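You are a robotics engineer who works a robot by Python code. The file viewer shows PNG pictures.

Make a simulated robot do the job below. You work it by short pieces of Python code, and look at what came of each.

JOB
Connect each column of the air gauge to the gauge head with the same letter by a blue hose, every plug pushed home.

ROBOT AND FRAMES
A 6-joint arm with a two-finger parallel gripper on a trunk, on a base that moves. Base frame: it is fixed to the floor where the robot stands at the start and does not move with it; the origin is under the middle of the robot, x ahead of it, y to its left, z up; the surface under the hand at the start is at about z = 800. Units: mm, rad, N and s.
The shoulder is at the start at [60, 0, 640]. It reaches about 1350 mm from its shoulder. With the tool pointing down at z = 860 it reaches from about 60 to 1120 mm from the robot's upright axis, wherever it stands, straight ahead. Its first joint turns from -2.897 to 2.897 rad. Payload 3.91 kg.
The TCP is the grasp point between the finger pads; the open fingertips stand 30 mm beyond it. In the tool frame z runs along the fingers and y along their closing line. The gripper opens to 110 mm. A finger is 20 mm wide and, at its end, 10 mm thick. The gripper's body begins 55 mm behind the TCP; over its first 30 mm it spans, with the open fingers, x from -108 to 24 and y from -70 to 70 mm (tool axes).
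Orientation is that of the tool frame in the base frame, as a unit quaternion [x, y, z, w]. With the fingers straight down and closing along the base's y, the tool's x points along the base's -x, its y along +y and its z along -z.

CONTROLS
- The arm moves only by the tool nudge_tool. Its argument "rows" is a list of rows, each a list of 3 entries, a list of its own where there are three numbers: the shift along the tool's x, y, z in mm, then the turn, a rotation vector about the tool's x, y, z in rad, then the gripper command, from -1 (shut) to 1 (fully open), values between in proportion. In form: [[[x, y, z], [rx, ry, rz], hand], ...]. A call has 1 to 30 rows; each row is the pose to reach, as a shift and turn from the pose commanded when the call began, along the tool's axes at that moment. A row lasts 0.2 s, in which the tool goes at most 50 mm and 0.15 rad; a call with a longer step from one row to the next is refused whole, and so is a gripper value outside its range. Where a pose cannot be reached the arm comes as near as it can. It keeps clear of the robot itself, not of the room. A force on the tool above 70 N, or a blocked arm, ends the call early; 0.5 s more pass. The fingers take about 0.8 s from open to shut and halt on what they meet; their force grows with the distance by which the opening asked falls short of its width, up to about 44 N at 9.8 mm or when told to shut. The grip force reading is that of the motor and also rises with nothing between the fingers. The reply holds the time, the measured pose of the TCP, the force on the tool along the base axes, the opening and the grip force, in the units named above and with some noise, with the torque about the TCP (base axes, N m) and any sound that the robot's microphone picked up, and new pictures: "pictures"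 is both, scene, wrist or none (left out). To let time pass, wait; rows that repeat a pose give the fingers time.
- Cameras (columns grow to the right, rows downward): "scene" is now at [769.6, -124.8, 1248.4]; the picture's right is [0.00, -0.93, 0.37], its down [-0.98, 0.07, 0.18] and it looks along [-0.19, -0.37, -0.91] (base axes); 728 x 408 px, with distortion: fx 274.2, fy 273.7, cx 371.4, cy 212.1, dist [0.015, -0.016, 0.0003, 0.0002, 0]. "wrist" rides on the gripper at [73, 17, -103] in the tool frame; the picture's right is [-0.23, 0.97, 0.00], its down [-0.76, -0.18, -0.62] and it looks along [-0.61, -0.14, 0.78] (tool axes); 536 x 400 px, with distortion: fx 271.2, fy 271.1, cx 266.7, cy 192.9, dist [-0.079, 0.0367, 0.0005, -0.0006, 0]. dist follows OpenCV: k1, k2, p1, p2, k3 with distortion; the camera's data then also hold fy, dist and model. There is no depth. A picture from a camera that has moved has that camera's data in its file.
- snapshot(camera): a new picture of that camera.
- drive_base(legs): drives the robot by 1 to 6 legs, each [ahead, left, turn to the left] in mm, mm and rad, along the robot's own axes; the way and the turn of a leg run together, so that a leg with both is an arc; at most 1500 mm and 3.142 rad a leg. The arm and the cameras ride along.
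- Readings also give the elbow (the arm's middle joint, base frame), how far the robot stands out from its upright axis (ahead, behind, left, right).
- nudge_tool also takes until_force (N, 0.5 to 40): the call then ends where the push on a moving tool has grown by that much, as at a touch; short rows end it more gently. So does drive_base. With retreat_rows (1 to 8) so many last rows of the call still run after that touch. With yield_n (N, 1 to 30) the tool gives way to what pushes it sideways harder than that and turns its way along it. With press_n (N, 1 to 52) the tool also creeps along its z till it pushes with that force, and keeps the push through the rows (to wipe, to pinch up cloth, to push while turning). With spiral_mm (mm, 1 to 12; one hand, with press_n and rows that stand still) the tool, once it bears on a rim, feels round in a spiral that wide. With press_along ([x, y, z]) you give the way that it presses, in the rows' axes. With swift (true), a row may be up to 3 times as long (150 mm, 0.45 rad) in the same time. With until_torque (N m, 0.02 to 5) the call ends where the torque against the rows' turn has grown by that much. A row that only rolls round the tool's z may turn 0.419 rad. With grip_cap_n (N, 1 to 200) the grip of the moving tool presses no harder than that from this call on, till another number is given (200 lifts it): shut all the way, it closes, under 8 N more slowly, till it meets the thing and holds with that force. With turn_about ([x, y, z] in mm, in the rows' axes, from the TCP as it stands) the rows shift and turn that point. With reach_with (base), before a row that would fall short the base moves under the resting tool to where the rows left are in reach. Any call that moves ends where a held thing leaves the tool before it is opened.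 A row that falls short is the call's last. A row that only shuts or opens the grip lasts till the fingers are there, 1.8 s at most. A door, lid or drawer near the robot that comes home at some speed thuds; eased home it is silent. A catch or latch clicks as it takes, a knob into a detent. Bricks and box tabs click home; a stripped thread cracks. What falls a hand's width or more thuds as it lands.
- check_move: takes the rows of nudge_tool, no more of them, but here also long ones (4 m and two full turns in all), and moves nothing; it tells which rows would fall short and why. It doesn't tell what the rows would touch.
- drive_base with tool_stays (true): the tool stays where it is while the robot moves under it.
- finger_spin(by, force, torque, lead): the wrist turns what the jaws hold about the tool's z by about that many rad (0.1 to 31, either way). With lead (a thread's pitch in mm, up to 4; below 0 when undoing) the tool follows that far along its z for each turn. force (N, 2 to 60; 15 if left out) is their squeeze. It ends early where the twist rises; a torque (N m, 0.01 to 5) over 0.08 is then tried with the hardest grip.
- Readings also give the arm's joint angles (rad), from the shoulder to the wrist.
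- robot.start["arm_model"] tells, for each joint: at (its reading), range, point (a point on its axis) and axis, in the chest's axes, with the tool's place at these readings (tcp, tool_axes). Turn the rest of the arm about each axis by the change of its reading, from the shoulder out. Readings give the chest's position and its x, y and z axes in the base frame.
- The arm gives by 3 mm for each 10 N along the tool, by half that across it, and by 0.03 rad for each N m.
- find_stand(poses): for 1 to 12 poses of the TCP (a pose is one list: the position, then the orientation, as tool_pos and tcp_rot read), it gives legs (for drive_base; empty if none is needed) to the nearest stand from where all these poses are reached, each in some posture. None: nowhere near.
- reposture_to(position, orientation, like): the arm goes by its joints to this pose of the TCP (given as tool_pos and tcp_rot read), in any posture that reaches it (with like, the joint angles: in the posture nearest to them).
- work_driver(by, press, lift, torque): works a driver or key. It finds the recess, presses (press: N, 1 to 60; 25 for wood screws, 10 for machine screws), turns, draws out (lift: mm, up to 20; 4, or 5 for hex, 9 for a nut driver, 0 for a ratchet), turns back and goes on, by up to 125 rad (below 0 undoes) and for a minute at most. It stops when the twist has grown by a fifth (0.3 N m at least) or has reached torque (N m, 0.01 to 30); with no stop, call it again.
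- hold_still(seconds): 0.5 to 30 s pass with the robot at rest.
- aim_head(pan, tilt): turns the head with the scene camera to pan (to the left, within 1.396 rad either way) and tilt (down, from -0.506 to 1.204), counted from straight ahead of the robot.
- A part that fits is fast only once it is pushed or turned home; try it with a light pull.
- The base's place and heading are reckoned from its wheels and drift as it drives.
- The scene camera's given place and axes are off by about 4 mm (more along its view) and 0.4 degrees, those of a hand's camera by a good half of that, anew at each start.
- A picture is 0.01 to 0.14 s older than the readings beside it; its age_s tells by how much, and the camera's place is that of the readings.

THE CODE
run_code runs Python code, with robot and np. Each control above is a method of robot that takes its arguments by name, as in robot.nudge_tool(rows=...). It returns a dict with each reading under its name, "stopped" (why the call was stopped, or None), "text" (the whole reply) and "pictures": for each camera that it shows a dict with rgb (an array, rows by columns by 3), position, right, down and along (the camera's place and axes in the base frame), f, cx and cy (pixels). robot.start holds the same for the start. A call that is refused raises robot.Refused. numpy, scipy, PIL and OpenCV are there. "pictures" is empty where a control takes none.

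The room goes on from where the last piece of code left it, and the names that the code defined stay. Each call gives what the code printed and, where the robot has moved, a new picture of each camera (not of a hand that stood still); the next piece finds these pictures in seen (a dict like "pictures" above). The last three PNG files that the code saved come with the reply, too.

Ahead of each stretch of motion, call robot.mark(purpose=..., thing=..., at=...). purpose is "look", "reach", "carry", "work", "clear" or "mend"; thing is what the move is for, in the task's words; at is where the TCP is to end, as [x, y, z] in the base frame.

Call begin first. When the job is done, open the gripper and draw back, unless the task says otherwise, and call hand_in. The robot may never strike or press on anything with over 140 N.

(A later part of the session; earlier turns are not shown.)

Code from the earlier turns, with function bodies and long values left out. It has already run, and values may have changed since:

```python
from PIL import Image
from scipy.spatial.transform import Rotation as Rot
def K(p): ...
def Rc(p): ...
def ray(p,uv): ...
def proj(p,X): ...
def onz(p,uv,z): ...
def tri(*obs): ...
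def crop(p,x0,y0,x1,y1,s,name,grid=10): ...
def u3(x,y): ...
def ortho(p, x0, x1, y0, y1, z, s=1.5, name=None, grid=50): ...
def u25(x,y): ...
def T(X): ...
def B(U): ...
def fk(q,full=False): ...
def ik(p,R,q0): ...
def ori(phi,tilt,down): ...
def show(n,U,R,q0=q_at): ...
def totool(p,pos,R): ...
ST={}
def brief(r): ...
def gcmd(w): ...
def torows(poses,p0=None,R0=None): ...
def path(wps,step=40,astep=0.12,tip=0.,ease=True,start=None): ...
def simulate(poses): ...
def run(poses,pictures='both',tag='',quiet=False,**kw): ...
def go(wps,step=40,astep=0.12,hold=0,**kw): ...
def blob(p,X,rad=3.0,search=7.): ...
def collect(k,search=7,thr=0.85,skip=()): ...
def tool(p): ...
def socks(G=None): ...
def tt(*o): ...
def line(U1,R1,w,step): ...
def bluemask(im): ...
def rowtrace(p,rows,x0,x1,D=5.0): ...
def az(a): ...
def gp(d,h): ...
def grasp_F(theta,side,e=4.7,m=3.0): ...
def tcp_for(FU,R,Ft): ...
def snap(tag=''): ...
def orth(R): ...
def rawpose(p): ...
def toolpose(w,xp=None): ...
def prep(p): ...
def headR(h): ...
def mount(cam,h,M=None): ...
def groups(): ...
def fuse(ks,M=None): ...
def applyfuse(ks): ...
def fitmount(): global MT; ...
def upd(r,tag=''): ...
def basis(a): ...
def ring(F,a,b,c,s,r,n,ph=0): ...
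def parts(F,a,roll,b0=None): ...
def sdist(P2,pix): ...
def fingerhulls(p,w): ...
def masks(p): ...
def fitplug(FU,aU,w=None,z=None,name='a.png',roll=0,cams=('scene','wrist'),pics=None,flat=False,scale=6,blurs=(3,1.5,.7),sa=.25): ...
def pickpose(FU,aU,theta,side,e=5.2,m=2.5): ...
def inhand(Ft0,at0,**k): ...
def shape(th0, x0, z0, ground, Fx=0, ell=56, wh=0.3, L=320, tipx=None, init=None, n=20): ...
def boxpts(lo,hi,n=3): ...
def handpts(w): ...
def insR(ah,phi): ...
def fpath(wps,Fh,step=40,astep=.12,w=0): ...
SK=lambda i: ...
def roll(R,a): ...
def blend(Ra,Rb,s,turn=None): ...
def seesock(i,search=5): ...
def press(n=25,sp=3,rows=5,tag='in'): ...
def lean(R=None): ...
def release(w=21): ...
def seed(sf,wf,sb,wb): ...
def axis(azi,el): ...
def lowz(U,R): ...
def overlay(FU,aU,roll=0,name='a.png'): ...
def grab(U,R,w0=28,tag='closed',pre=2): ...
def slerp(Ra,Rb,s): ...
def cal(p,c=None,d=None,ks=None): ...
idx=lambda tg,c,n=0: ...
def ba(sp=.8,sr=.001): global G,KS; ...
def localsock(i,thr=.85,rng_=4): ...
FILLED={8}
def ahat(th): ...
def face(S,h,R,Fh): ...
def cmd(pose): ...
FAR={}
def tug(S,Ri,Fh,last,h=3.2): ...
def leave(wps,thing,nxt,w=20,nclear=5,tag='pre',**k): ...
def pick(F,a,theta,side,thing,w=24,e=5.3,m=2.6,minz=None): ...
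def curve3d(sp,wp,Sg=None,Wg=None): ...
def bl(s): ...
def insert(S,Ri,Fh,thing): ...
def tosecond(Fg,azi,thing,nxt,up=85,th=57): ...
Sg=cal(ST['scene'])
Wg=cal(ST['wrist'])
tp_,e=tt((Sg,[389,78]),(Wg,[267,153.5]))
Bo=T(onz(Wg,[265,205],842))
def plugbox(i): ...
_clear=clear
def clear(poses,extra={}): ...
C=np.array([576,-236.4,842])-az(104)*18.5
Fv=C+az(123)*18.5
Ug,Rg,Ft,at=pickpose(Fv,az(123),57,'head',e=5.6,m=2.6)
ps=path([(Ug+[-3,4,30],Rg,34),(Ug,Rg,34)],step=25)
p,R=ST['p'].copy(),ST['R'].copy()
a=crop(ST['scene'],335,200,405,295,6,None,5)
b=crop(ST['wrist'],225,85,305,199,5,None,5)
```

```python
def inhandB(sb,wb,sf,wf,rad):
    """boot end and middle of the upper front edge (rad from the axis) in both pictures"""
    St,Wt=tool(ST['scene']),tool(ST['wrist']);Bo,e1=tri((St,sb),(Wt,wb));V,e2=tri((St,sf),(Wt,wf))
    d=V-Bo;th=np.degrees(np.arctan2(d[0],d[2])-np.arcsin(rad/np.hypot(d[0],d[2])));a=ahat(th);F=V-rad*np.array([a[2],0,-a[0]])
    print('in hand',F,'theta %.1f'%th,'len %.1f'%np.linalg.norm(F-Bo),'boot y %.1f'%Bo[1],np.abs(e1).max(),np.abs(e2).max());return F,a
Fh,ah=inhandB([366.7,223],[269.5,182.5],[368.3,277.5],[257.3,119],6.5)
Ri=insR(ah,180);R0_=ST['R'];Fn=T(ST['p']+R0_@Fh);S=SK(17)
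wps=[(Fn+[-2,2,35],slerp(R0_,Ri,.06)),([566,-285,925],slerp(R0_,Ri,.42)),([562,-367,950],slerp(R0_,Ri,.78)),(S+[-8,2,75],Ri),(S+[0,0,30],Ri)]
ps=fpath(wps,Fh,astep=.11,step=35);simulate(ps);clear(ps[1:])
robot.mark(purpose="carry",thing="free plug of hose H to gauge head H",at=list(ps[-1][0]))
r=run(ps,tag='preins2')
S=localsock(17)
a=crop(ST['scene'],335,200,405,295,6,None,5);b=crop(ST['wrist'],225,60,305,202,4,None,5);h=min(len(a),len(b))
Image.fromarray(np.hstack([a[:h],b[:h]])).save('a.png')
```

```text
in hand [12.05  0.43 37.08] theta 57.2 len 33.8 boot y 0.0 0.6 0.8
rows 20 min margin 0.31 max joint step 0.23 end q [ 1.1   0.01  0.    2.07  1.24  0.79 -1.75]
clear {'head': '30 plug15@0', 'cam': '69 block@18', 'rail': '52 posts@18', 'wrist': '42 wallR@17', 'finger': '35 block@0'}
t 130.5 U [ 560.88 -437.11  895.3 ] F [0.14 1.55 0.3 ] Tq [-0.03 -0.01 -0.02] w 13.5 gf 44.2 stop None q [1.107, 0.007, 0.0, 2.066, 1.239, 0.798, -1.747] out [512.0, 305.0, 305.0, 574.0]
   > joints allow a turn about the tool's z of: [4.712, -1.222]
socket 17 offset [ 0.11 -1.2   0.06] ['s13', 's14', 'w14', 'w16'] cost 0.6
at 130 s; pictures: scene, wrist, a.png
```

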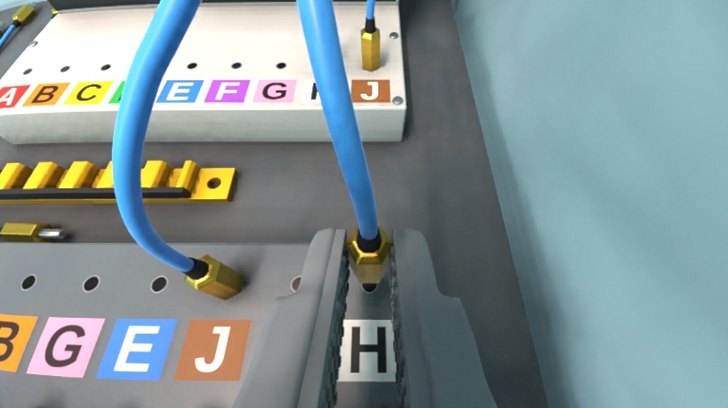

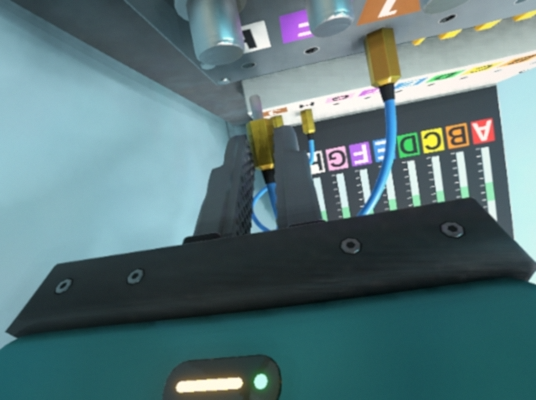

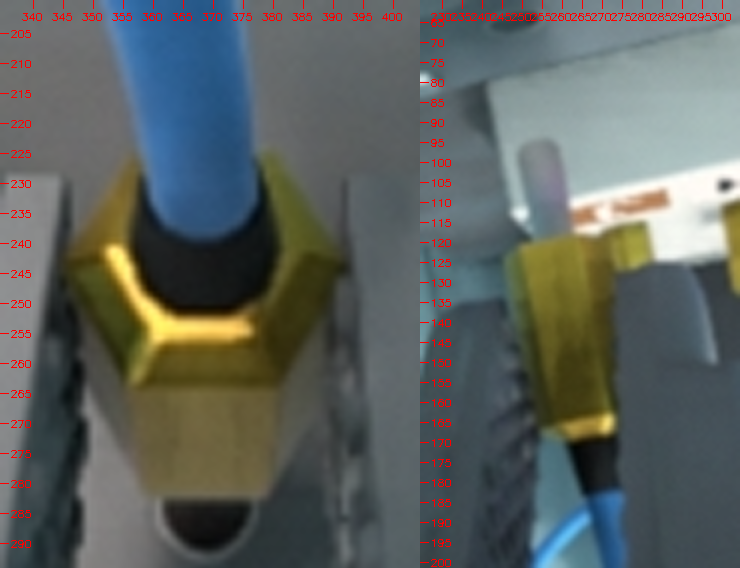

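```python
Fh,ah=inhandB([368.6,229.5],[269.5,182.5],[369.3,282.8],[257.3,119],6.5);Ri=insR(ah,180)
ok=insert(S,Ri,Fh,"plug into gauge head H");print(ok)
def tofar(Fg,azi,thing,nxt,via=None):
    U=T(ST['p']);R1=ST['R'].copy();back=-T(R1[:,2])
    Ug,Rg,Ft,at=pickpose(Fg,az(azi),39,'cam');Upre=Ug+[-8,0,45]
    via=via or [(U+back*50+[0,45,75],R1,26),([560,min(-200,U[1]+200) if U[1]<-300 else U[1]+120,975],Rg,26),([700,Ug[1]-10,930],Rg,26)]
    return leave([(U+back*38+[0,0,6],R1,21)]+via+[(Upre+[-45,0,18],Rg,26),(Upre,Rg,26)],thing,nxt,nclear=4,w=19.5)
if ok:
    FILLED.add(17);_F=FILLED;FILLED=_F-{17}
    r=tofar(FAR[7]+[0,4,0],-8,"plug in gauge head H","plug of a blue hose for column G");FILLED=_F
    F,a=fitplug(FAR[7],az(0))
```

```text
in hand [12.18  0.25 37.  ] theta 57.9 len 33.8 boot y -0.2 0.2 1.3
entered: face [0.62 1.51 7.12] F [0.01 3.45 3.1 ] None
pushed: face [ 0.4   1.12 -0.45] F [ 1.34  3.38 14.2 ] snap True None
pull [ 1.61  3.02 -8.6 ] [] None
True
rows 20 min margin 0.39 max joint step 0.20 end q [ 0.26  0.18  0.    1.87 -0.19  0.2   0.21]
clear {'head': '28 tower@17', 'cam': '61 bench@17', 'rail': '13 tower@17', 'wrist': '52 wallR@0', 'finger': '31 tower@17'}
t 140.8 U [872.61 -71.52 873.1 ] F [-0.69  0.49 -0.2 ] Tq [-0.01 -0.03 -0.02] w 25.5 gf 0.2 stop None q [0.264, 0.173, 0.0, 1.876, -0.168, 0.201, 0.197] out [883.0, 305.0, 305.0, 305.0]
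   > joints allow a turn about the tool's z of: [2.793, -3.316]
plug F [913.39 -80.67 805.29] az -0.2 el -0.5 roll 55 cost 41 | tool F [25.71 -3.08 74.93] theta -38.4 side 7.7
at 141 s; pictures: scene, wrist, a.png
```

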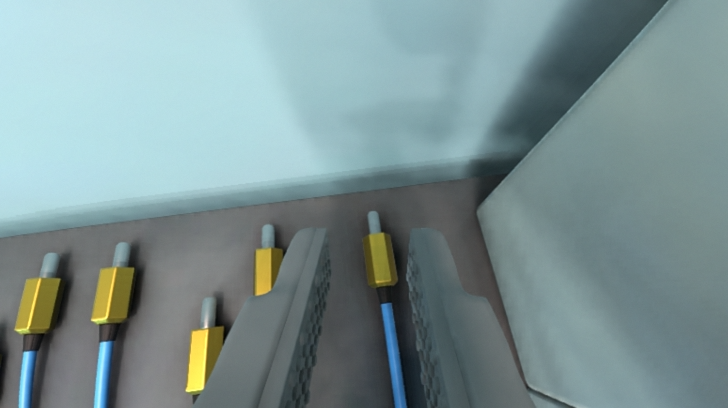

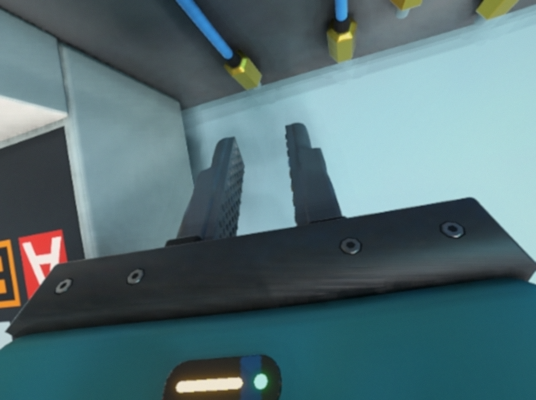

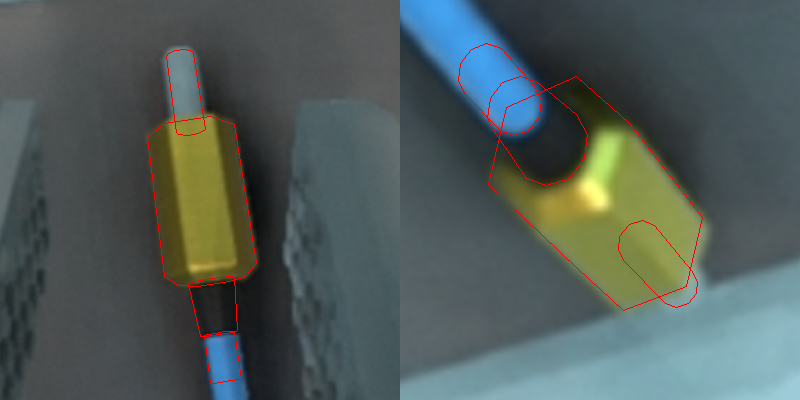

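```python
C=np.array([913.4,-80.7,805.7])-az(0)*15.5+[0,1.5,0];Fv=C+az(-8)*15.5
Fh,ah=pick(Fv,az(-8),39,'cam',"plug of a blue hose for column G",w=27,minz=800.6)
Fh2,ah2=inhand(Fh,ah,name='b.png')
```

```text
rows 4 min margin 0.67 max joint step 0.05 end q [ 0.27  0.23  0.    1.9  -0.26  0.13  0.29]
clear {'head': '23 tower@2', 'cam': '16 bench@3', 'rail': '9 tower@2', 'wrist': '72 tower@2', 'finger': '1 bench@3'}
low corner 800.6
t 143.1 U [881.73 -76.74 827.8 ] F [-0.07  0.39 -0.4 ] Tq [-0.03 -0.01  0.02] w 13.4 gf 44.0 stop None q [0.267, 0.22, 0.0, 1.902, -0.26, 0.131, 0.283] out [889.0, 305.0, 305.0, 305.0]
   > mean force: [-0.08, 0.07, 0.33]
   > joints allow a turn about the tool's z of: [2.793, -3.316]
Fh [-2.9  -0.2  39.12] planned [-3.68  0.   38.47]
plug F [912.7  -80.6  806.08] az -6.9 el -0.0 roll 50 cost 141 | tool F [-2.79  0.41 38.38] theta -39.1 side 1.1
at 143 s; pictures: scene, wrist, b.png
```

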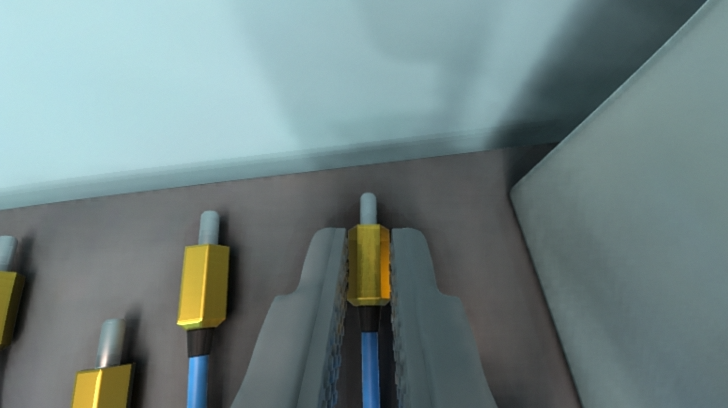

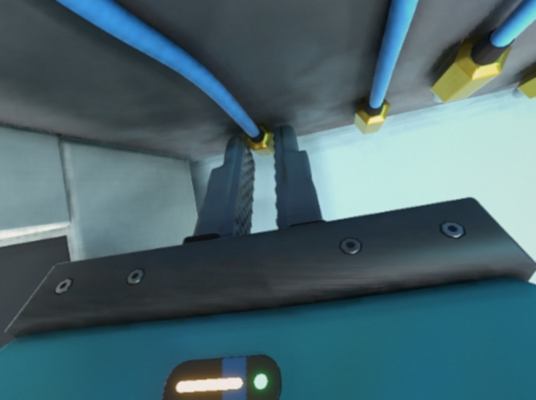

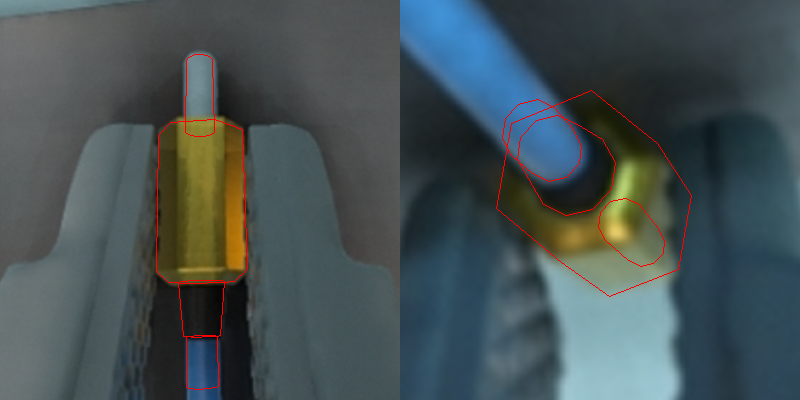

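```python
def smooth(ps,Fh,n=5):
    P=np.array([ST['p']+ST['R']@Fh]*(n-1)+[p+R@Fh for p,R,_ in ps]+[ps[-1][0]+ps[-1][1]@Fh]*(n-1));Rs=np.array([ST['R']]*(n-1)+[R for _,R,_ in ps]+[ps[-1][1]]*(n-1));out=[]
    for i in range(len(P)-n+1):
        R=Rot.from_matrix(Rs[i:i+n]).mean().as_matrix();out.append((P[i:i+n].mean(0)-R@Fh,R,0))
    return out
def fpath(wps,Fh,step=40,astep=.12,w=0,ease=True):
    ps=path([(U,R,w) for U,R in wps],step,astep,ease=ease,start=(ST['p']+ST['R']@Fh,ST['R'],w))
    return [(p-R@Fh,R,w_) for p,R,w_ in ps]
def carry1(near_tip,land,gi,thing,zl=835):
    R0_=ST['R'];Fn=T(ST['p']+R0_@Fh);Rh=ori(172,16,'cam');Ri=insR(ah,95);S=SK(gi);off=-az(172)*95
    N=np.array([*near_tip[:2],0]);L=np.array([*land[:2],0]);Z=lambda z:np.array([0,0,z])
    v0=Fn[1]+8
    wps=[(Fn+[-6,4,40],R0_),([N[0]+366,v0,912],slerp(R0_,Rh,.12)),([N[0]+302,v0,1003],slerp(R0_,Rh,.35)),([N[0]+205,v0-6,1075],slerp(R0_,Rh,.7)),
         (N+off+[10,5,1105],Rh),(N+off+[3,-3,1150],Rh),((N+L)/2+off+Z(zl+345),Rh),(L+off+Z(zl+335),Rh),(L+off+Z(zl+295),Rh)]
    up=smooth(fpath(wps,Fh,step=38,ease=False),Fh);P0=L+off+Z(zl+295)
    def dn():
        bl=lambda s:blend(Rh,Ri,s);E=S+[0,0,26]
        w=[(P0+(E-P0)*[f,f,g],bl(s)) for f,g,s in((.25,.19,.18),(.58,.48,.48),(.86,.77,.8),(1,1,1))]
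        return fpath(w,Fh,step=32)
    simulate(up);clear(up[2:])
    robot.mark(purpose="carry",thing=thing,at=list(face(S,26,Ri,Fh)[0]))
    r=run(up,pictures=None,quiet=True);assert not r['stopped'];cmd(up[-1])
    ps=dn();r=run(ps,tag='preins');clear(ps);return r
Fh=np.array([-2.85,0,38.6]);ah=ahat(-39.1)
r=carry1([517.5,-81.5],[553,-172],6,"blue hose for column G")
Fh2,ah2=inhand(Fh,ah)
S=localsock(6)
```

```text
rows 21 min margin 0.51 max joint step 0.12 end q [ 0.51 -0.05  0.    1.47  0.06  1.45 -0.2 ]
clear {'head': '27 tower@0', 'cam': '64 bench@0', 'rail': '12 tower@0', 'wrist': '79 tower@0', 'finger': '37 tower@0'}
t 152.5 U [ 749.18 -342.78  892.6 ] F [-0.03 -0.41 -0.4 ] Tq [-0.01 -0.07  0.01] w 13.4 gf 43.8 stop None q [0.49, 0.232, 0.0, 1.702, -0.745, 1.028, -1.635] out [751.0, 305.0, 305.0, 494.0]
   > joints allow a turn about the tool's z of: [4.538, -1.222]
clear {'head': '31 tower@11', 'cam': '79 tower@18', 'rail': '30 tower@18', 'wrist': '29 tower@18', 'finger': '21 plug7@18'}
plug F [ 751.42 -365.69  861.58] az 112.5 el -89.5 roll 30 cost 235 | tool F [-2.91  0.14 38.01] theta -39.8 side 0.4
socket 6 offset [ 1.16 -1.46  0.5 ] ['s5', 's6'] cost 0.8
at 153 s; pictures: scene, wrist, a.png
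```

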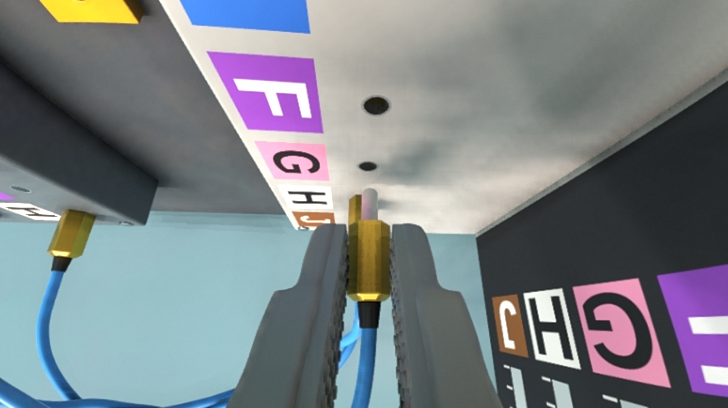

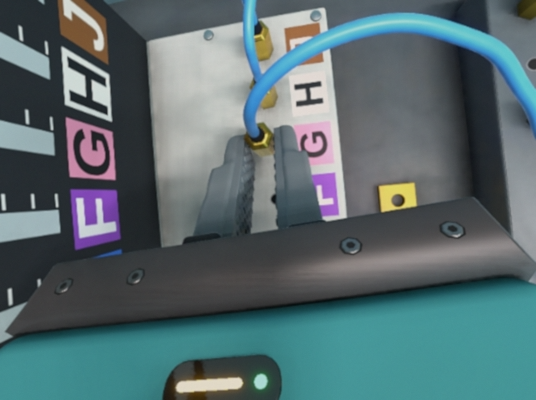

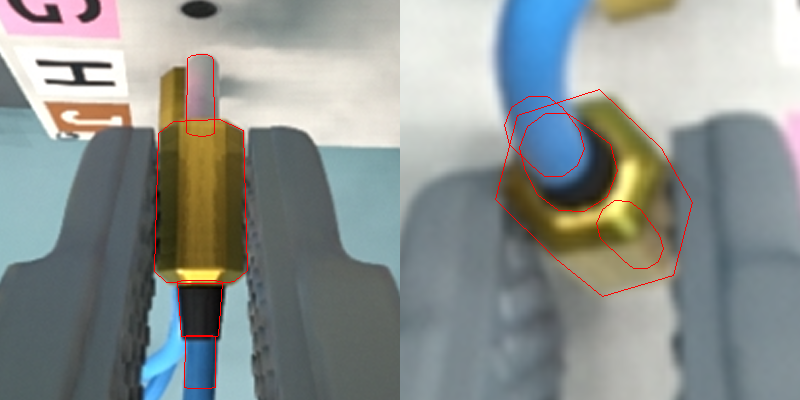

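```python
Fh=np.array([-2.9,-0.2,38.3]);ah=ahat(-39.3);Ri=insR(ah,95)
ok=insert(S,Ri,Fh,"plug into column G");print(ok)
if ok:
    r=tosecond(np.array([576,-205,842.]),118,"plug in column G","free plug of hose G",up=75);FILLED.add(6)
```

```text
entered: face [0.04 1.4  7.52] F [0.39 3.01 3.  ] None
pushed: face [-0.01  0.13  0.43] F [-1.47  0.86 14.6 ] snap True None
pull [-1.89  2.11 -6.6 ] [] None
True
rows 25 min margin 0.32 max joint step 0.11 end q [0.67 0.1  0.   1.72 0.24 1.69 0.56]
clear {'head': '17 tower@7', 'cam': '88 tower@0', 'rail': '36 tower@0', 'wrist': '37 tower@0', 'finger': '58 tower@0'}
t 163.1 U [ 586.07 -225.74  946.6 ] F [ 0.73  1.04 -0.3 ] Tq [ 0.    0.   -0.01] w 29.5 gf 0.1 stop None q [0.674, 0.096, 0.0, 1.724, 0.234, 1.689, 0.56] out [627.0, 305.0, 305.0, 475.0]
   > joints allow a turn about the tool's z of: [2.443, -3.491]
at 163 s; pictures: scene, wrist
```

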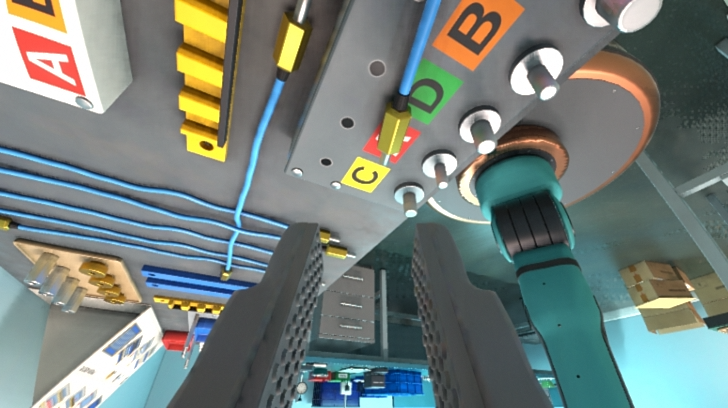

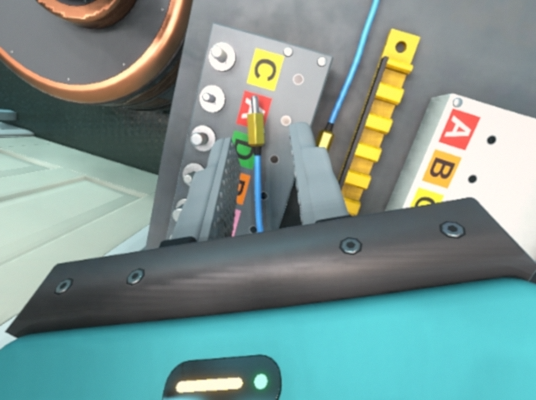

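```python
def lying(wt,wb,z=841.8,**k):
    """seed from the tip end and the boot end in the wrist picture"""
    Wg=cal(ST['wrist']);t,b=T(onz(Wg,np.array([wt,wb],float),z));a=(t-b)/np.linalg.norm(t-b);print('seed',b+a*33,'az %.1f'%np.degrees(np.arctan2(a[1],a[0])),np.linalg.norm(t-b))
    return fitplug(b+a*33,a,sa=.08,blurs=(1.2,.7),**k)
F,a=lying([254,96],[257.5,155])
Sg=cal(ST['scene']);Wg=cal(ST['wrist']);print(tt((Sg,[404.5,94]),(Wg,[257.5,155])),tt((Sg,[386.3,162.5]),(Wg,[254,96.5])))
```

```text
seed [ 560.14 -199.28  841.8 ] az 109.2 47.50332204603057
plug F [ 559.87 -198.79  843.24] az 109.0 el 1.4 roll 47 cost 178 | tool F [-11.29 -10.48 109.1 ] theta 66.4 side 9.0
(array([ 570.88, -230.23,  844.78]), np.float64(0.9)) (array([ 555.  , -186.27,  842.54]), np.float64(1.1))
at 163 s; pictures: a.png
```

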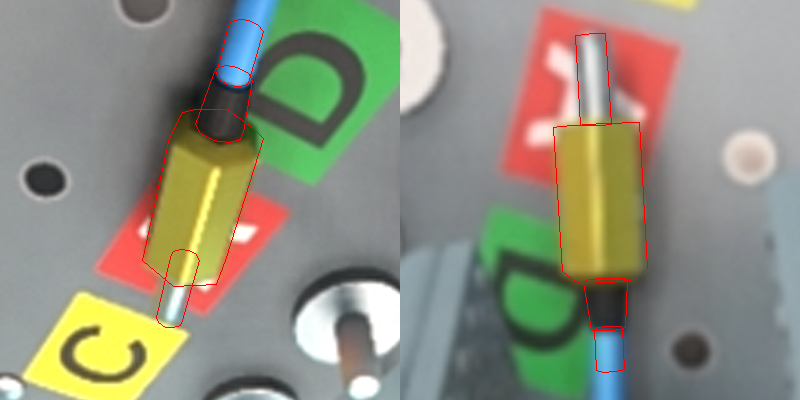

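```python
def pick2(F,azp,azg,thing,th=57,zs=835,w=None,e=5.6,m=2.4,el=0):
    C=np.array(F,float)-axis(azp,el)*18.5;Fv=C+axis(azg,el)*18.5;w=w or 25+abs(azg-azp)*.5
    Ug,Rg,Ft,at=pickpose(Fv,axis(azg,el),th,'head',e=e,m=m);Ug[2]+=max(0,zs+1.3-lowz(Ug,Rg))
    ps=path([(Ug+az(azg)*4+[0,0,26],Rg,w),(Ug,Rg,w)],step=25);simulate(ps);c=clear(ps);print('low',lowz(Ug,Rg))
    assert min(v[0] for k,v in c.items() if k!='finger')>6
    robot.mark(purpose="reach",thing=thing,at=list(B(Ug)))
    r=run(ps+[(ps[-1][0],Rg,x) for x in(w,w-6,15,0,0,0,0)],tag='closed');zoomB()
def zoomB():
    a=crop(ST['scene'],335,200,405,295,6,None,5);b=crop(ST['wrist'],225,85,305,199,5,None,5)
    Image.fromarray(np.hstack([a,b])).save('a.png')
pick2([560,-199,842.3],109.5,117.5,"free plug of hose G")
```

```text
rows 6 min margin 0.31 max joint step 0.03 end q [0.71 0.15 0.   1.84 0.29 1.65 0.51]
clear {'head': '9 plug15@5', 'cam': '140 posts@5', 'rail': '49 posts@5', 'wrist': '104 plug15@5', 'finger': '2 block@5'}
low 836.6999999999999
t 166.5 U [ 571.22 -224.35  867.6 ] F [1.   0.07 1.7 ] Tq [ 0.03 -0.01 -0.03] w 11.7 gf 44.1 stop None q [0.707, 0.145, 0.0, 1.841, 0.295, 1.653, 0.503] out [621.0, 305.0, 305.0, 498.0]
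   > mean force: [-0.05, -0.02, 0.35]
   > joints allow a turn about the tool's z of: [2.443, -3.491]
at 167 s; pictures: scene, wrist, a.png
```

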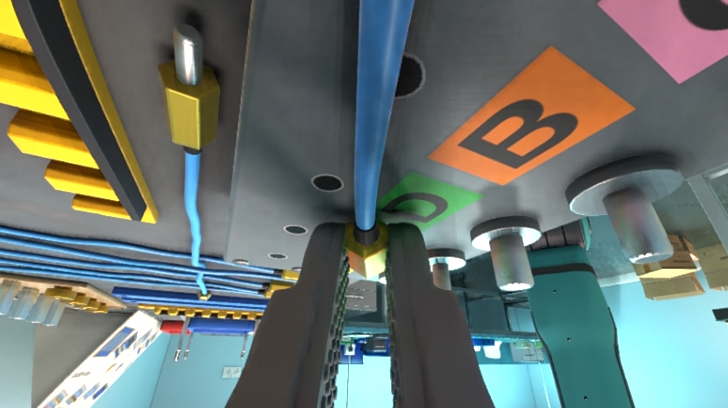

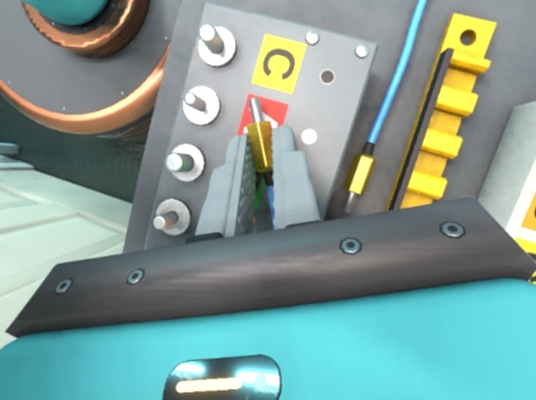

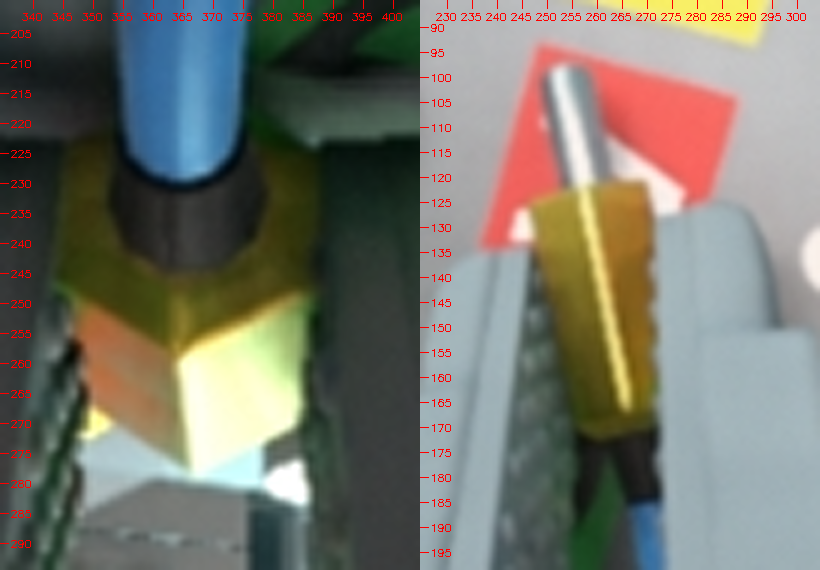

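```python
def carry2(hi,thing,over=None,phi=180):
    global S,Ri
    Ri=insR(ah,phi);R0_=ST['R'];Fn=T(ST['p']+R0_@Fh);S=SK(hi);E=S+[0,0,30]
    if over: wps=[(Fn+[-2,2,35],slerp(R0_,Ri,.06)),([566,Fn[1]*.75+S[1]*.25,over-25],slerp(R0_,Ri,.42)),([562,Fn[1]*.35+S[1]*.65,over],slerp(R0_,Ri,.78)),(S+[-8,2,78],Ri),(E,Ri)]
    else: wps=[(Fn+[0,0,30],slerp(R0_,Ri,.08)),([(Fn[0]+S[0])/2-5,(Fn[1]+S[1])/2,897],slerp(R0_,Ri,.5)),(S+[-3,4,52],slerp(R0_,Ri,.92)),(E,Ri)]
    ps=fpath(wps,Fh,astep=.11,step=35);m=simulate(ps);c=clear(ps[1:]);assert m>.05 and min(v[0] for v in c.values())>5
    robot.mark(purpose="carry",thing=thing,at=list(ps[-1][0]))
    r=run(ps,tag='preins2');S=localsock(hi);zoomB()
Fh,ah=inhandB([364.7,220],[269,185],[366.5,279],[257,121.5],7.5)
carry2(13,"free plug of hose G to gauge head G")
```

```text
in hand [10.86  0.61 36.35] theta 57.4 len 33.7 boot y 0.0 2.6 0.5
rows 19 min margin 0.32 max joint step 0.25 end q [ 0.93 -0.16  0.    2.24  1.29  0.65 -1.69]
clear {'head': '32 plug15@0', 'cam': '68 block@17', 'rail': '50 posts@17', 'wrist': '130 posts@17', 'finger': '24 posts@0'}
t 170.8 U [ 559.83 -299.38  893.2 ] F [ 0.55 -0.82  0.3 ] Tq [-0.03 -0.02  0.02] w 11.9 gf 43.7 stop None q [0.929, -0.162, 0.0, 2.243, 1.283, 0.646, -1.688] out [534.0, 305.0, 305.0, 440.0]
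   > joints allow a turn about the tool's z of: [4.712, -1.222]
socket 13 offset [ 0.14 -0.18  0.27] ['s9', 's10', 's11', 's14', 's16', 'w10', 'w11', 'w12', 'w14', 'w16'] cost 1.1
at 171 s; pictures: scene, wrist, a.png
```

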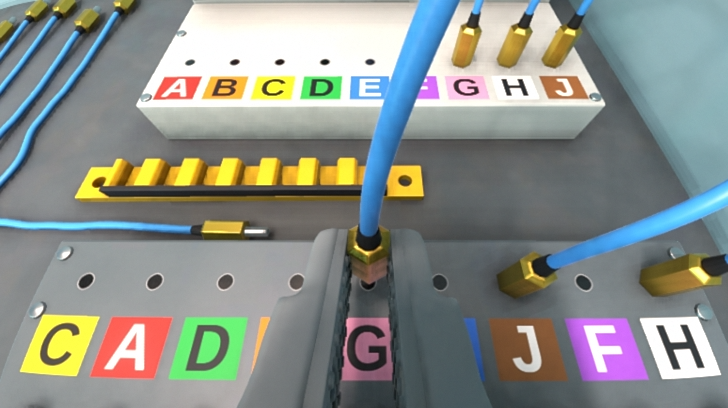

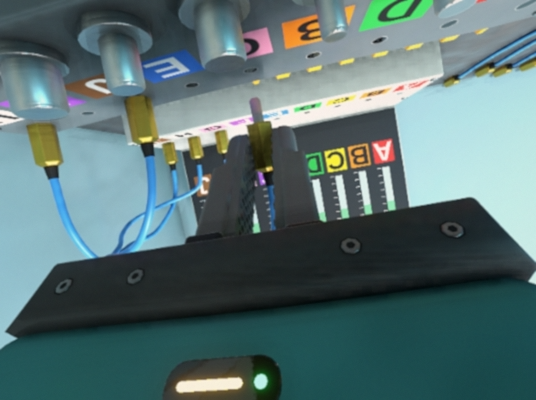

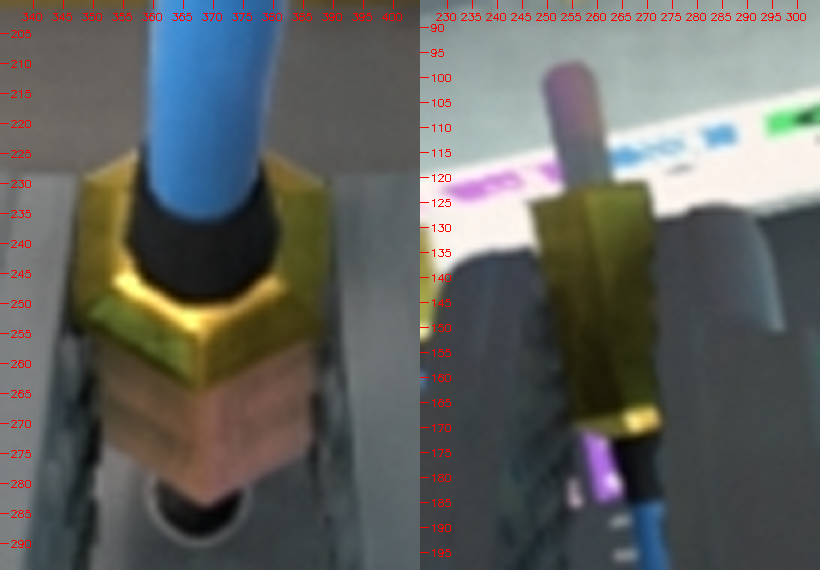

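```python
Fh,ah=inhandB([368.3,226.5],[269,185],[368.7,284],[257,121.5],7.5);Fh[1]=0;Ri=insR(ah,180)
ok=insert(S,Ri,Fh,"plug into gauge head G");print(ok)
if ok:
    U=T(ST['p']);R1=ST['R'].copy();back=-T(R1[:,2]);Rg=ori(180,51,'cam')
    r=tofar(FAR[4],0,"plug in gauge head G","plug of a blue hose for column F",via=[(U+back*48+[0,45,55],R1,26),([585,-120,950],Rg,26),([710,-12,920],Rg,26)]);FILLED.add(13)
    F,a=fitplug(FAR[4],az(0))
```

```text
in hand [10.93  0.21 36.45] theta 58.0 len 33.8 boot y -0.5 0.9 0.6
entered: face [-0.73  0.5   7.69] F [ 0.64 -1.92  2.4 ] None
pushed: face [ 0.48 -0.46 -0.82] F [ 1.93  1.15 14.9 ] snap True None
pull [ 0.46 -0.33 -8.7 ] [] None
True
rows 17 min margin 0.28 max joint step 0.21 end q [ 0.18  0.12  0.    1.95  0.04  0.18 -0.04]
clear {'head': '102 wallB@14', 'cam': '61 bench@14', 'rail': '88 tower@14', 'wrist': '136 bench@14', 'finger': '46 posts@0'}
t 180.1 U [840.53   6.06 872.2 ] F [ 0.53 -0.11 -0.4 ] Tq [-0.01 -0.   -0.01] w 26.1 gf 0.2 stop None q [0.178, 0.117, 0.0, 1.948, 0.014, 0.185, -0.021] out [862.0, 305.0, 305.0, 305.0]
   > joints allow a turn about the tool's z of: [2.967, -2.967]
plug F [880.55   5.   805.72] az -0.3 el -1.0 roll 9 cost 68 | tool F [26.4   0.27 72.71] theta -38.1 side -0.3
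at 180 s; pictures: scene, wrist, a.png
```

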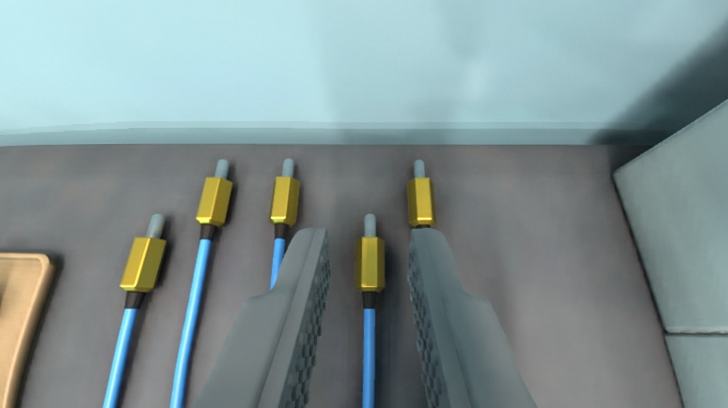

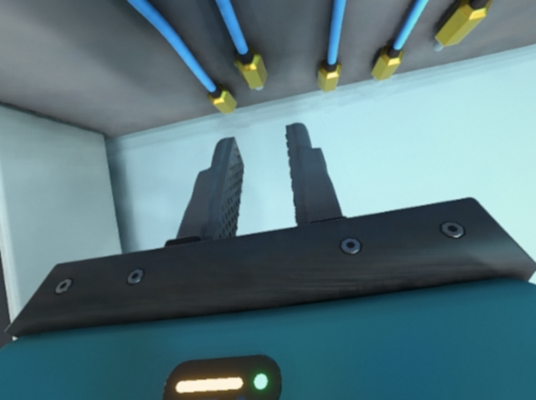

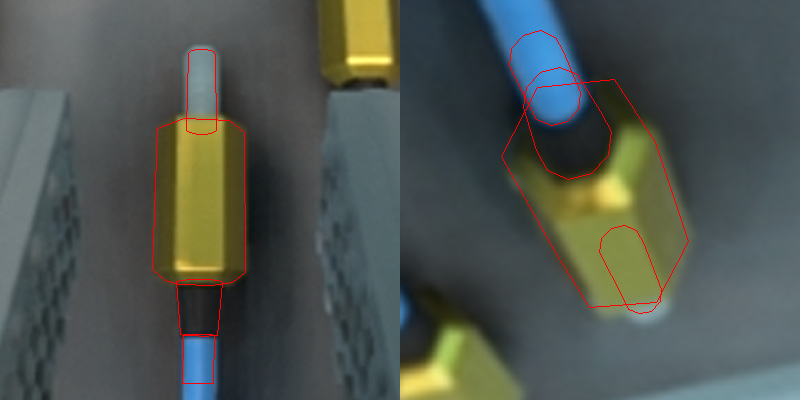

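```python
Fh,ah=pick([880.6,5.0,806.1],az(0),39,'cam',"plug of a blue hose for column F",minz=800.6)
Fh2,ah2=inhand(Fh,ah,name=None)
assert 11<ST['r']['grip_width']<14.5 and np.linalg.norm(Fh2-Fh)<2.5
Fh=(Fh+Fh2)/2;Fh[1]=0
r=carry1([485.3,4.9],[553,-160],5,"blue hose for column F")
Fh2,ah2=inhand(Fh,ah)
S=localsock(5)
```

```text
rows 4 min margin 0.59 max joint step 0.03 end q [ 0.18  0.17  0.    1.98  0.06  0.1  -0.07]
clear {'head': '94 wallB@2', 'cam': '16 bench@3', 'rail': '44 bench@3', 'wrist': '90 bench@3', 'finger': '1 bench@3'}
low corner 800.8000000000001
t 182.3 U [847.47   6.44 828.9 ] F [ 0.   -0.61  3.1 ] Tq [ 0.06 -0.01  0.01] w 13.4 gf 44.4 stop None q [0.178, 0.161, 0.0, 1.986, 0.016, 0.096, -0.023] out [867.0, 305.0, 305.0, 305.0]
   > mean force: [0.03, 0.14, 1.45]
   > joints allow a turn about the tool's z of: [3.142, -2.967]
Fh [-3.42 -0.2  40.18] planned [-3.68  0.   38.47]
plug F [880.11   5.67 806.41] az -0.0 el -0.5 roll 47 cost 100 | tool F [-3.35  0.13 39.6 ] theta -38.2 side 0.1
rows 23 min margin 0.48 max joint step 0.12 end q [ 0.49 -0.06  0.    1.47  0.05  1.45 -0.18]
clear {'head': '103 wallB@0', 'cam': '64 bench@0', 'rail': '91 bench@0', 'wrist': '139 bench@0', 'finger': '47 bench@0'}
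t 192.2 U [ 749.7  -311.13  892.9 ] F [0.49 0.09 0.1 ] Tq [ 0.   -0.01 -0.07] w 13.4 gf 43.9 stop None q [0.45, 0.222, 0.0, 1.714, -0.731, 1.061, -1.618] out [757.0, 305.0, 305.0, 462.0]
   > joints allow a turn about the tool's z of: [4.538, -1.396]
clear {'head': '31 tower@11', 'cam': '79 tower@18', 'rail': '30 tower@18', 'wrist': '28 tower@18', 'finger': '21 plug6@18'}
plug F [ 752.37 -333.39  859.63] az 102.6 el -87.9 roll 30 cost 217 | tool F [-3.99  0.   39.09] theta -40.6 side -0.0
socket 5 offset [ 1.16 -1.53  1.15] ['s4', 's5'] cost 1.3
at 192 s; pictures: scene, wrist, a.png
```

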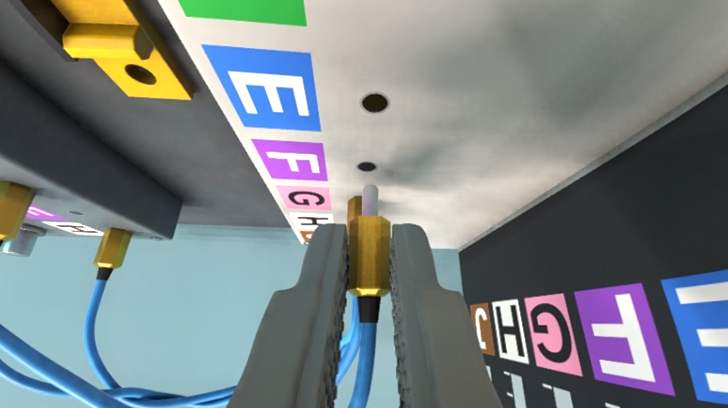

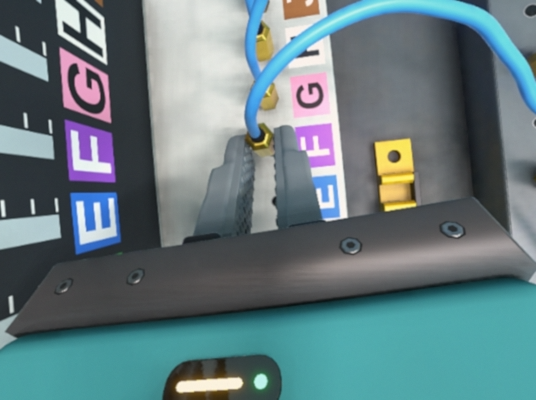

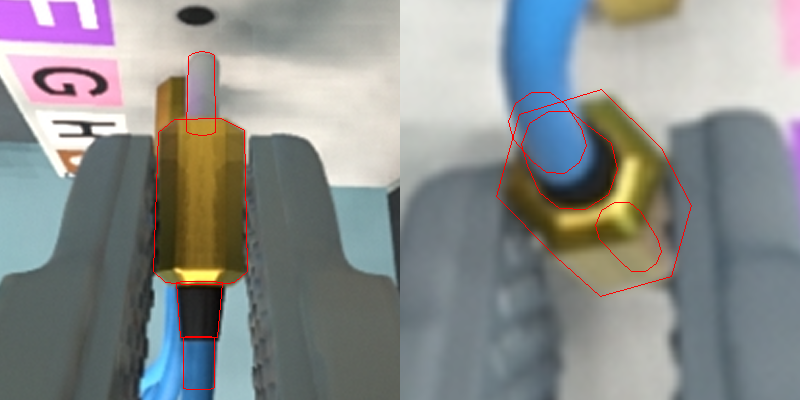

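```python
Fh=np.array([-3.7,-0.2,39.3]);ah=ahat(-39.2);Ri=insR(ah,95)
ok=insert(S,Ri,Fh,"plug into column F");print(ok)
if ok:
    r=tosecond(np.array([560,-178,842.]),126,"plug in column F","free plug of hose F",up=75);FILLED.add(5)
```

```text
entered: face [-0.19 -0.23  5.82] F [-1.21  1.72  3.1 ] None
pushed: face [-0.29  0.71 -0.15] F [ 1.46  0.35 13.7 ] snap True None
pull [ 0.19  1.86 -5.1 ] [] None
True
rows 24 min margin 0.31 max joint step 0.11 end q [0.63 0.07 0.   1.76 0.2  1.7  0.47]
clear {'head': '21 tower@7', 'cam': '87 tower@0', 'rail': '36 tower@0', 'wrist': '37 tower@0', 'finger': '58 tower@0'}
t 202.8 U [ 573.71 -198.24  945.1 ] F [-0.61 -0.    0.2 ] Tq [ 0.02  0.01 -0.04] w 29.8 gf 0.0 stop None q [0.628, 0.065, 0.0, 1.765, 0.195, 1.696, 0.468] out [630.0, 305.0, 305.0, 439.0]
   > joints allow a turn about the tool's z of: [2.443, -3.491]
at 203 s; pictures: scene, wrist
```

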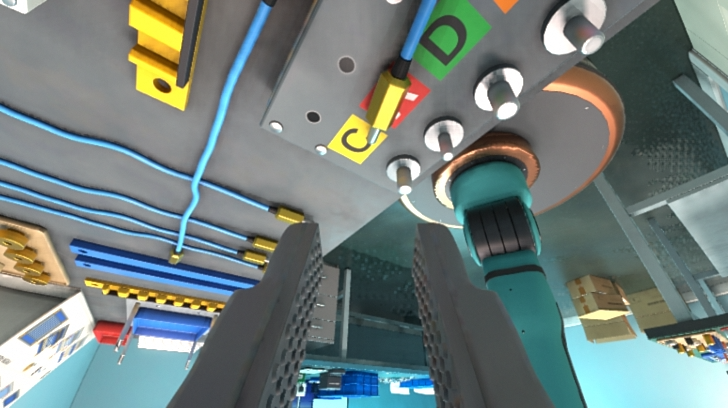

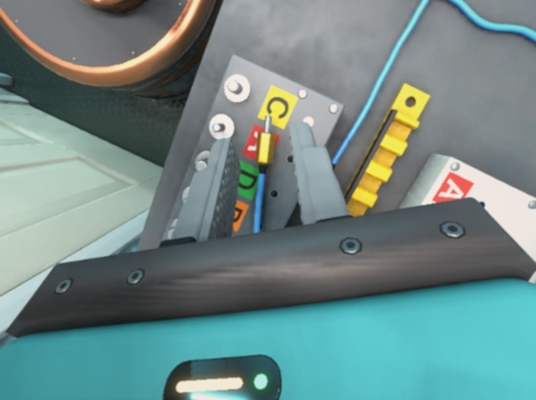

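```python
F,a=lying([269.3,115],[262.5,173])
Sg=cal(ST['scene']);Wg=cal(ST['wrist']);print(tt((Sg,[405.5,57]),(Wg,[262.5,173])),tt((Sg,[372,139]),(Wg,[269.3,115.5])))
for azg in(118,124,130):
    C=F-a*18.5;Ug,Rg,Ft,at=pickpose(C+az(azg)*18.5,az(azg),57,'head',e=5.6,m=2.4);print(azg);clear([(B(Ug),Rg,32)])
```

```text
seed [ 558.92 -184.81  841.8 ] az 107.5 47.75138717592742
plug F [ 559.72 -184.36  845.08] az 105.0 el 10.3 roll 47 cost 596 | tool F [-25.72  -2.9   98.47] theta 76.4 side 20.8
(array([ 568.58, -216.48,  841.67]), np.float64(0.7)) (array([ 553.78, -171.5 ,  839.52]), np.float64(1.3))
118
clear {'head': '3 plug13@0', 'cam': '138 plug13@0', 'rail': '36 plug13@0', 'wrist': '99 plug13@0', 'finger': '1 block@0'}
124
clear {'head': '1 plug13@0', 'cam': '138 plug13@0', 'rail': '35 plug13@0', 'wrist': '101 plug13@0', 'finger': '1 block@0'}
130
clear {'head': '12 plug13@0', 'cam': '139 plug13@0', 'rail': '32 plug13@0', 'wrist': '103 plug13@0', 'finger': '1 block@0'}
at 203 s; pictures: a.png
```

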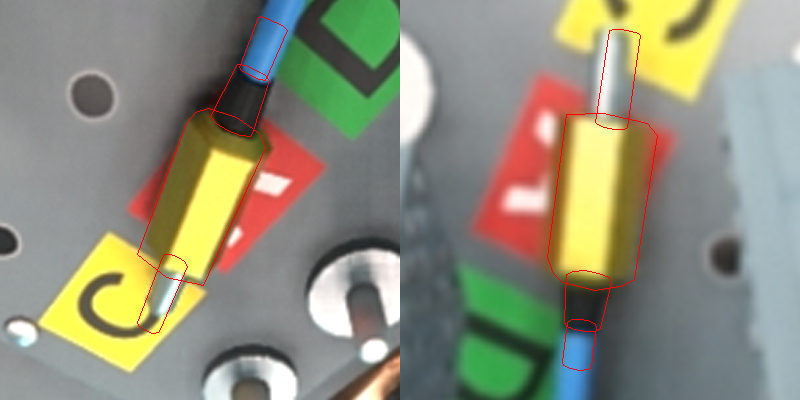

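```python
pick2([558.6,-185.2,841.4],107.8,130,"free plug of hose F",m=2.0)
```

```text
rows 5 min margin 0.27 max joint step 0.05 end q [0.65 0.16 0.   1.83 0.21 1.69 0.36]
clear {'head': '11 plug13@3', 'cam': '138 plug13@4', 'rail': '32 plug13@4', 'wrist': '103 plug13@4', 'finger': '1 block@4'}
low 836.3
t 205.7 U [ 571.03 -207.94  867.4 ] F [-1.53  0.65  0.6 ] Tq [ 0.02  0.01 -0.02] w 13.2 gf 43.8 stop None q [0.654, 0.152, 0.0, 1.834, 0.213, 1.696, 0.356] out [648.0, 305.0, 305.0, 473.0]
   > mean force: [0.02, 0.15, 0.5]
   > joints allow a turn about the tool's z of: [2.618, -3.316]
at 206 s; pictures: scene, wrist, a.png
```

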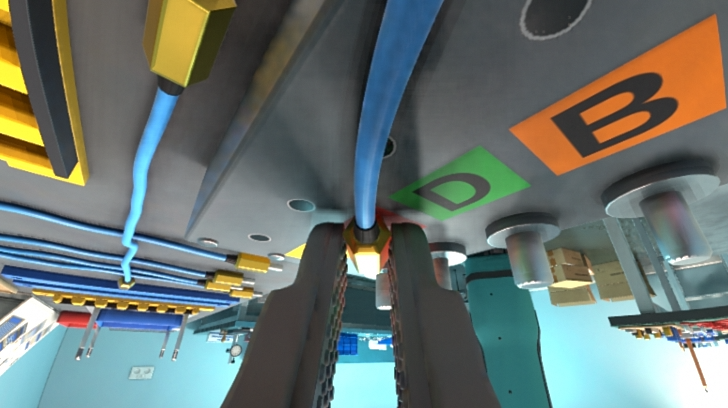

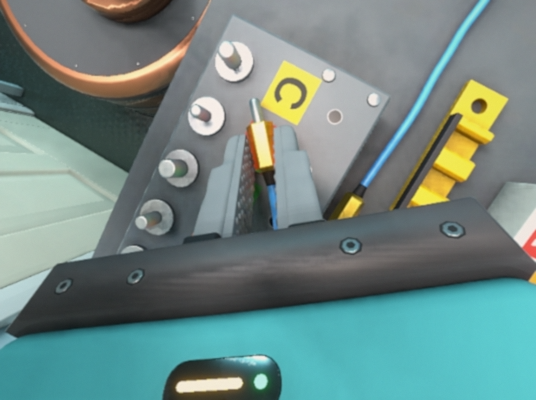

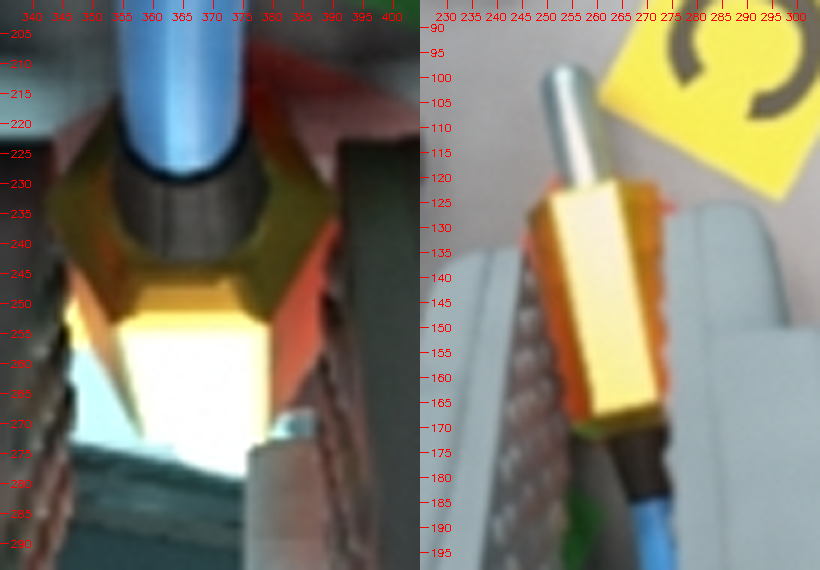

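```python
def carry2(hi,thing,over=None,phi=180):
    global S,Ri
    Ri=insR(ah,phi);R0_=ST['R'];Fn=T(ST['p']+R0_@Fh);S=SK(hi);E=S+[0,0,30]
    if over: wps=[(Fn+[-2,2,35],slerp(R0_,Ri,.06)),([555,Fn[1]*.8+S[1]*.2,over-25],slerp(R0_,Ri,.42)),([550,Fn[1]*.45+S[1]*.55,over],slerp(R0_,Ri,.75)),([558,S[1]+6,over-8],slerp(R0_,Ri,.96)),(S+[-8,0,65],Ri),(E,Ri)]
    else: wps=[(Fn+[0,0,30],slerp(R0_,Ri,.08)),([(Fn[0]+S[0])/2-5,(Fn[1]+S[1])/2,897],slerp(R0_,Ri,.5)),(S+[-3,4,52],slerp(R0_,Ri,.92)),(E,Ri)]
    ps=fpath(wps,Fh,astep=.11,step=35);m=simulate(ps);c=clear(ps[1:]);assert m>.05 and min(v[0] for v in c.values())>5
    robot.mark(purpose="carry",thing=thing,at=list(ps[-1][0]))
    r=run(ps,tag='preins2');S=localsock(hi);zoomB()
Fh,ah=inhandB([365,219],[270,184.5],[368.5,275],[257,122],6.5);Fh[1]=0
carry2(16,"free plug of hose F to gauge head F",over=950)
```

```text
in hand [10.59  0.13 36.79] theta 57.2 len 33.6 boot y 0.2 1.4 0.2
rows 20 min margin 0.31 max joint step 0.22 end q [ 1.07 -0.03  0.    2.12  1.26  0.76 -1.75]
clear {'head': '29 plug13@0', 'cam': '69 block@18', 'rail': '50 posts@18', 'wrist': '76 wallR@17', 'finger': '9 plug15@18'}
t 210.3 U [ 560.96 -402.29  893.8 ] F [-0.6  -0.61  0.4 ] Tq [0.01 0.03 0.01] w 13.2 gf 44.0 stop None q [1.072, -0.037, 0.0, 2.121, 1.262, 0.763, -1.744] out [516.0, 305.0, 305.0, 541.0]
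   > joints allow a turn about the tool's z of: [4.712, -1.222]
socket 16 offset [ 0.51 -0.77  0.41] ['s14', 'w14', 'w16'] cost 0.4
at 210 s; pictures: scene, wrist, a.png
```

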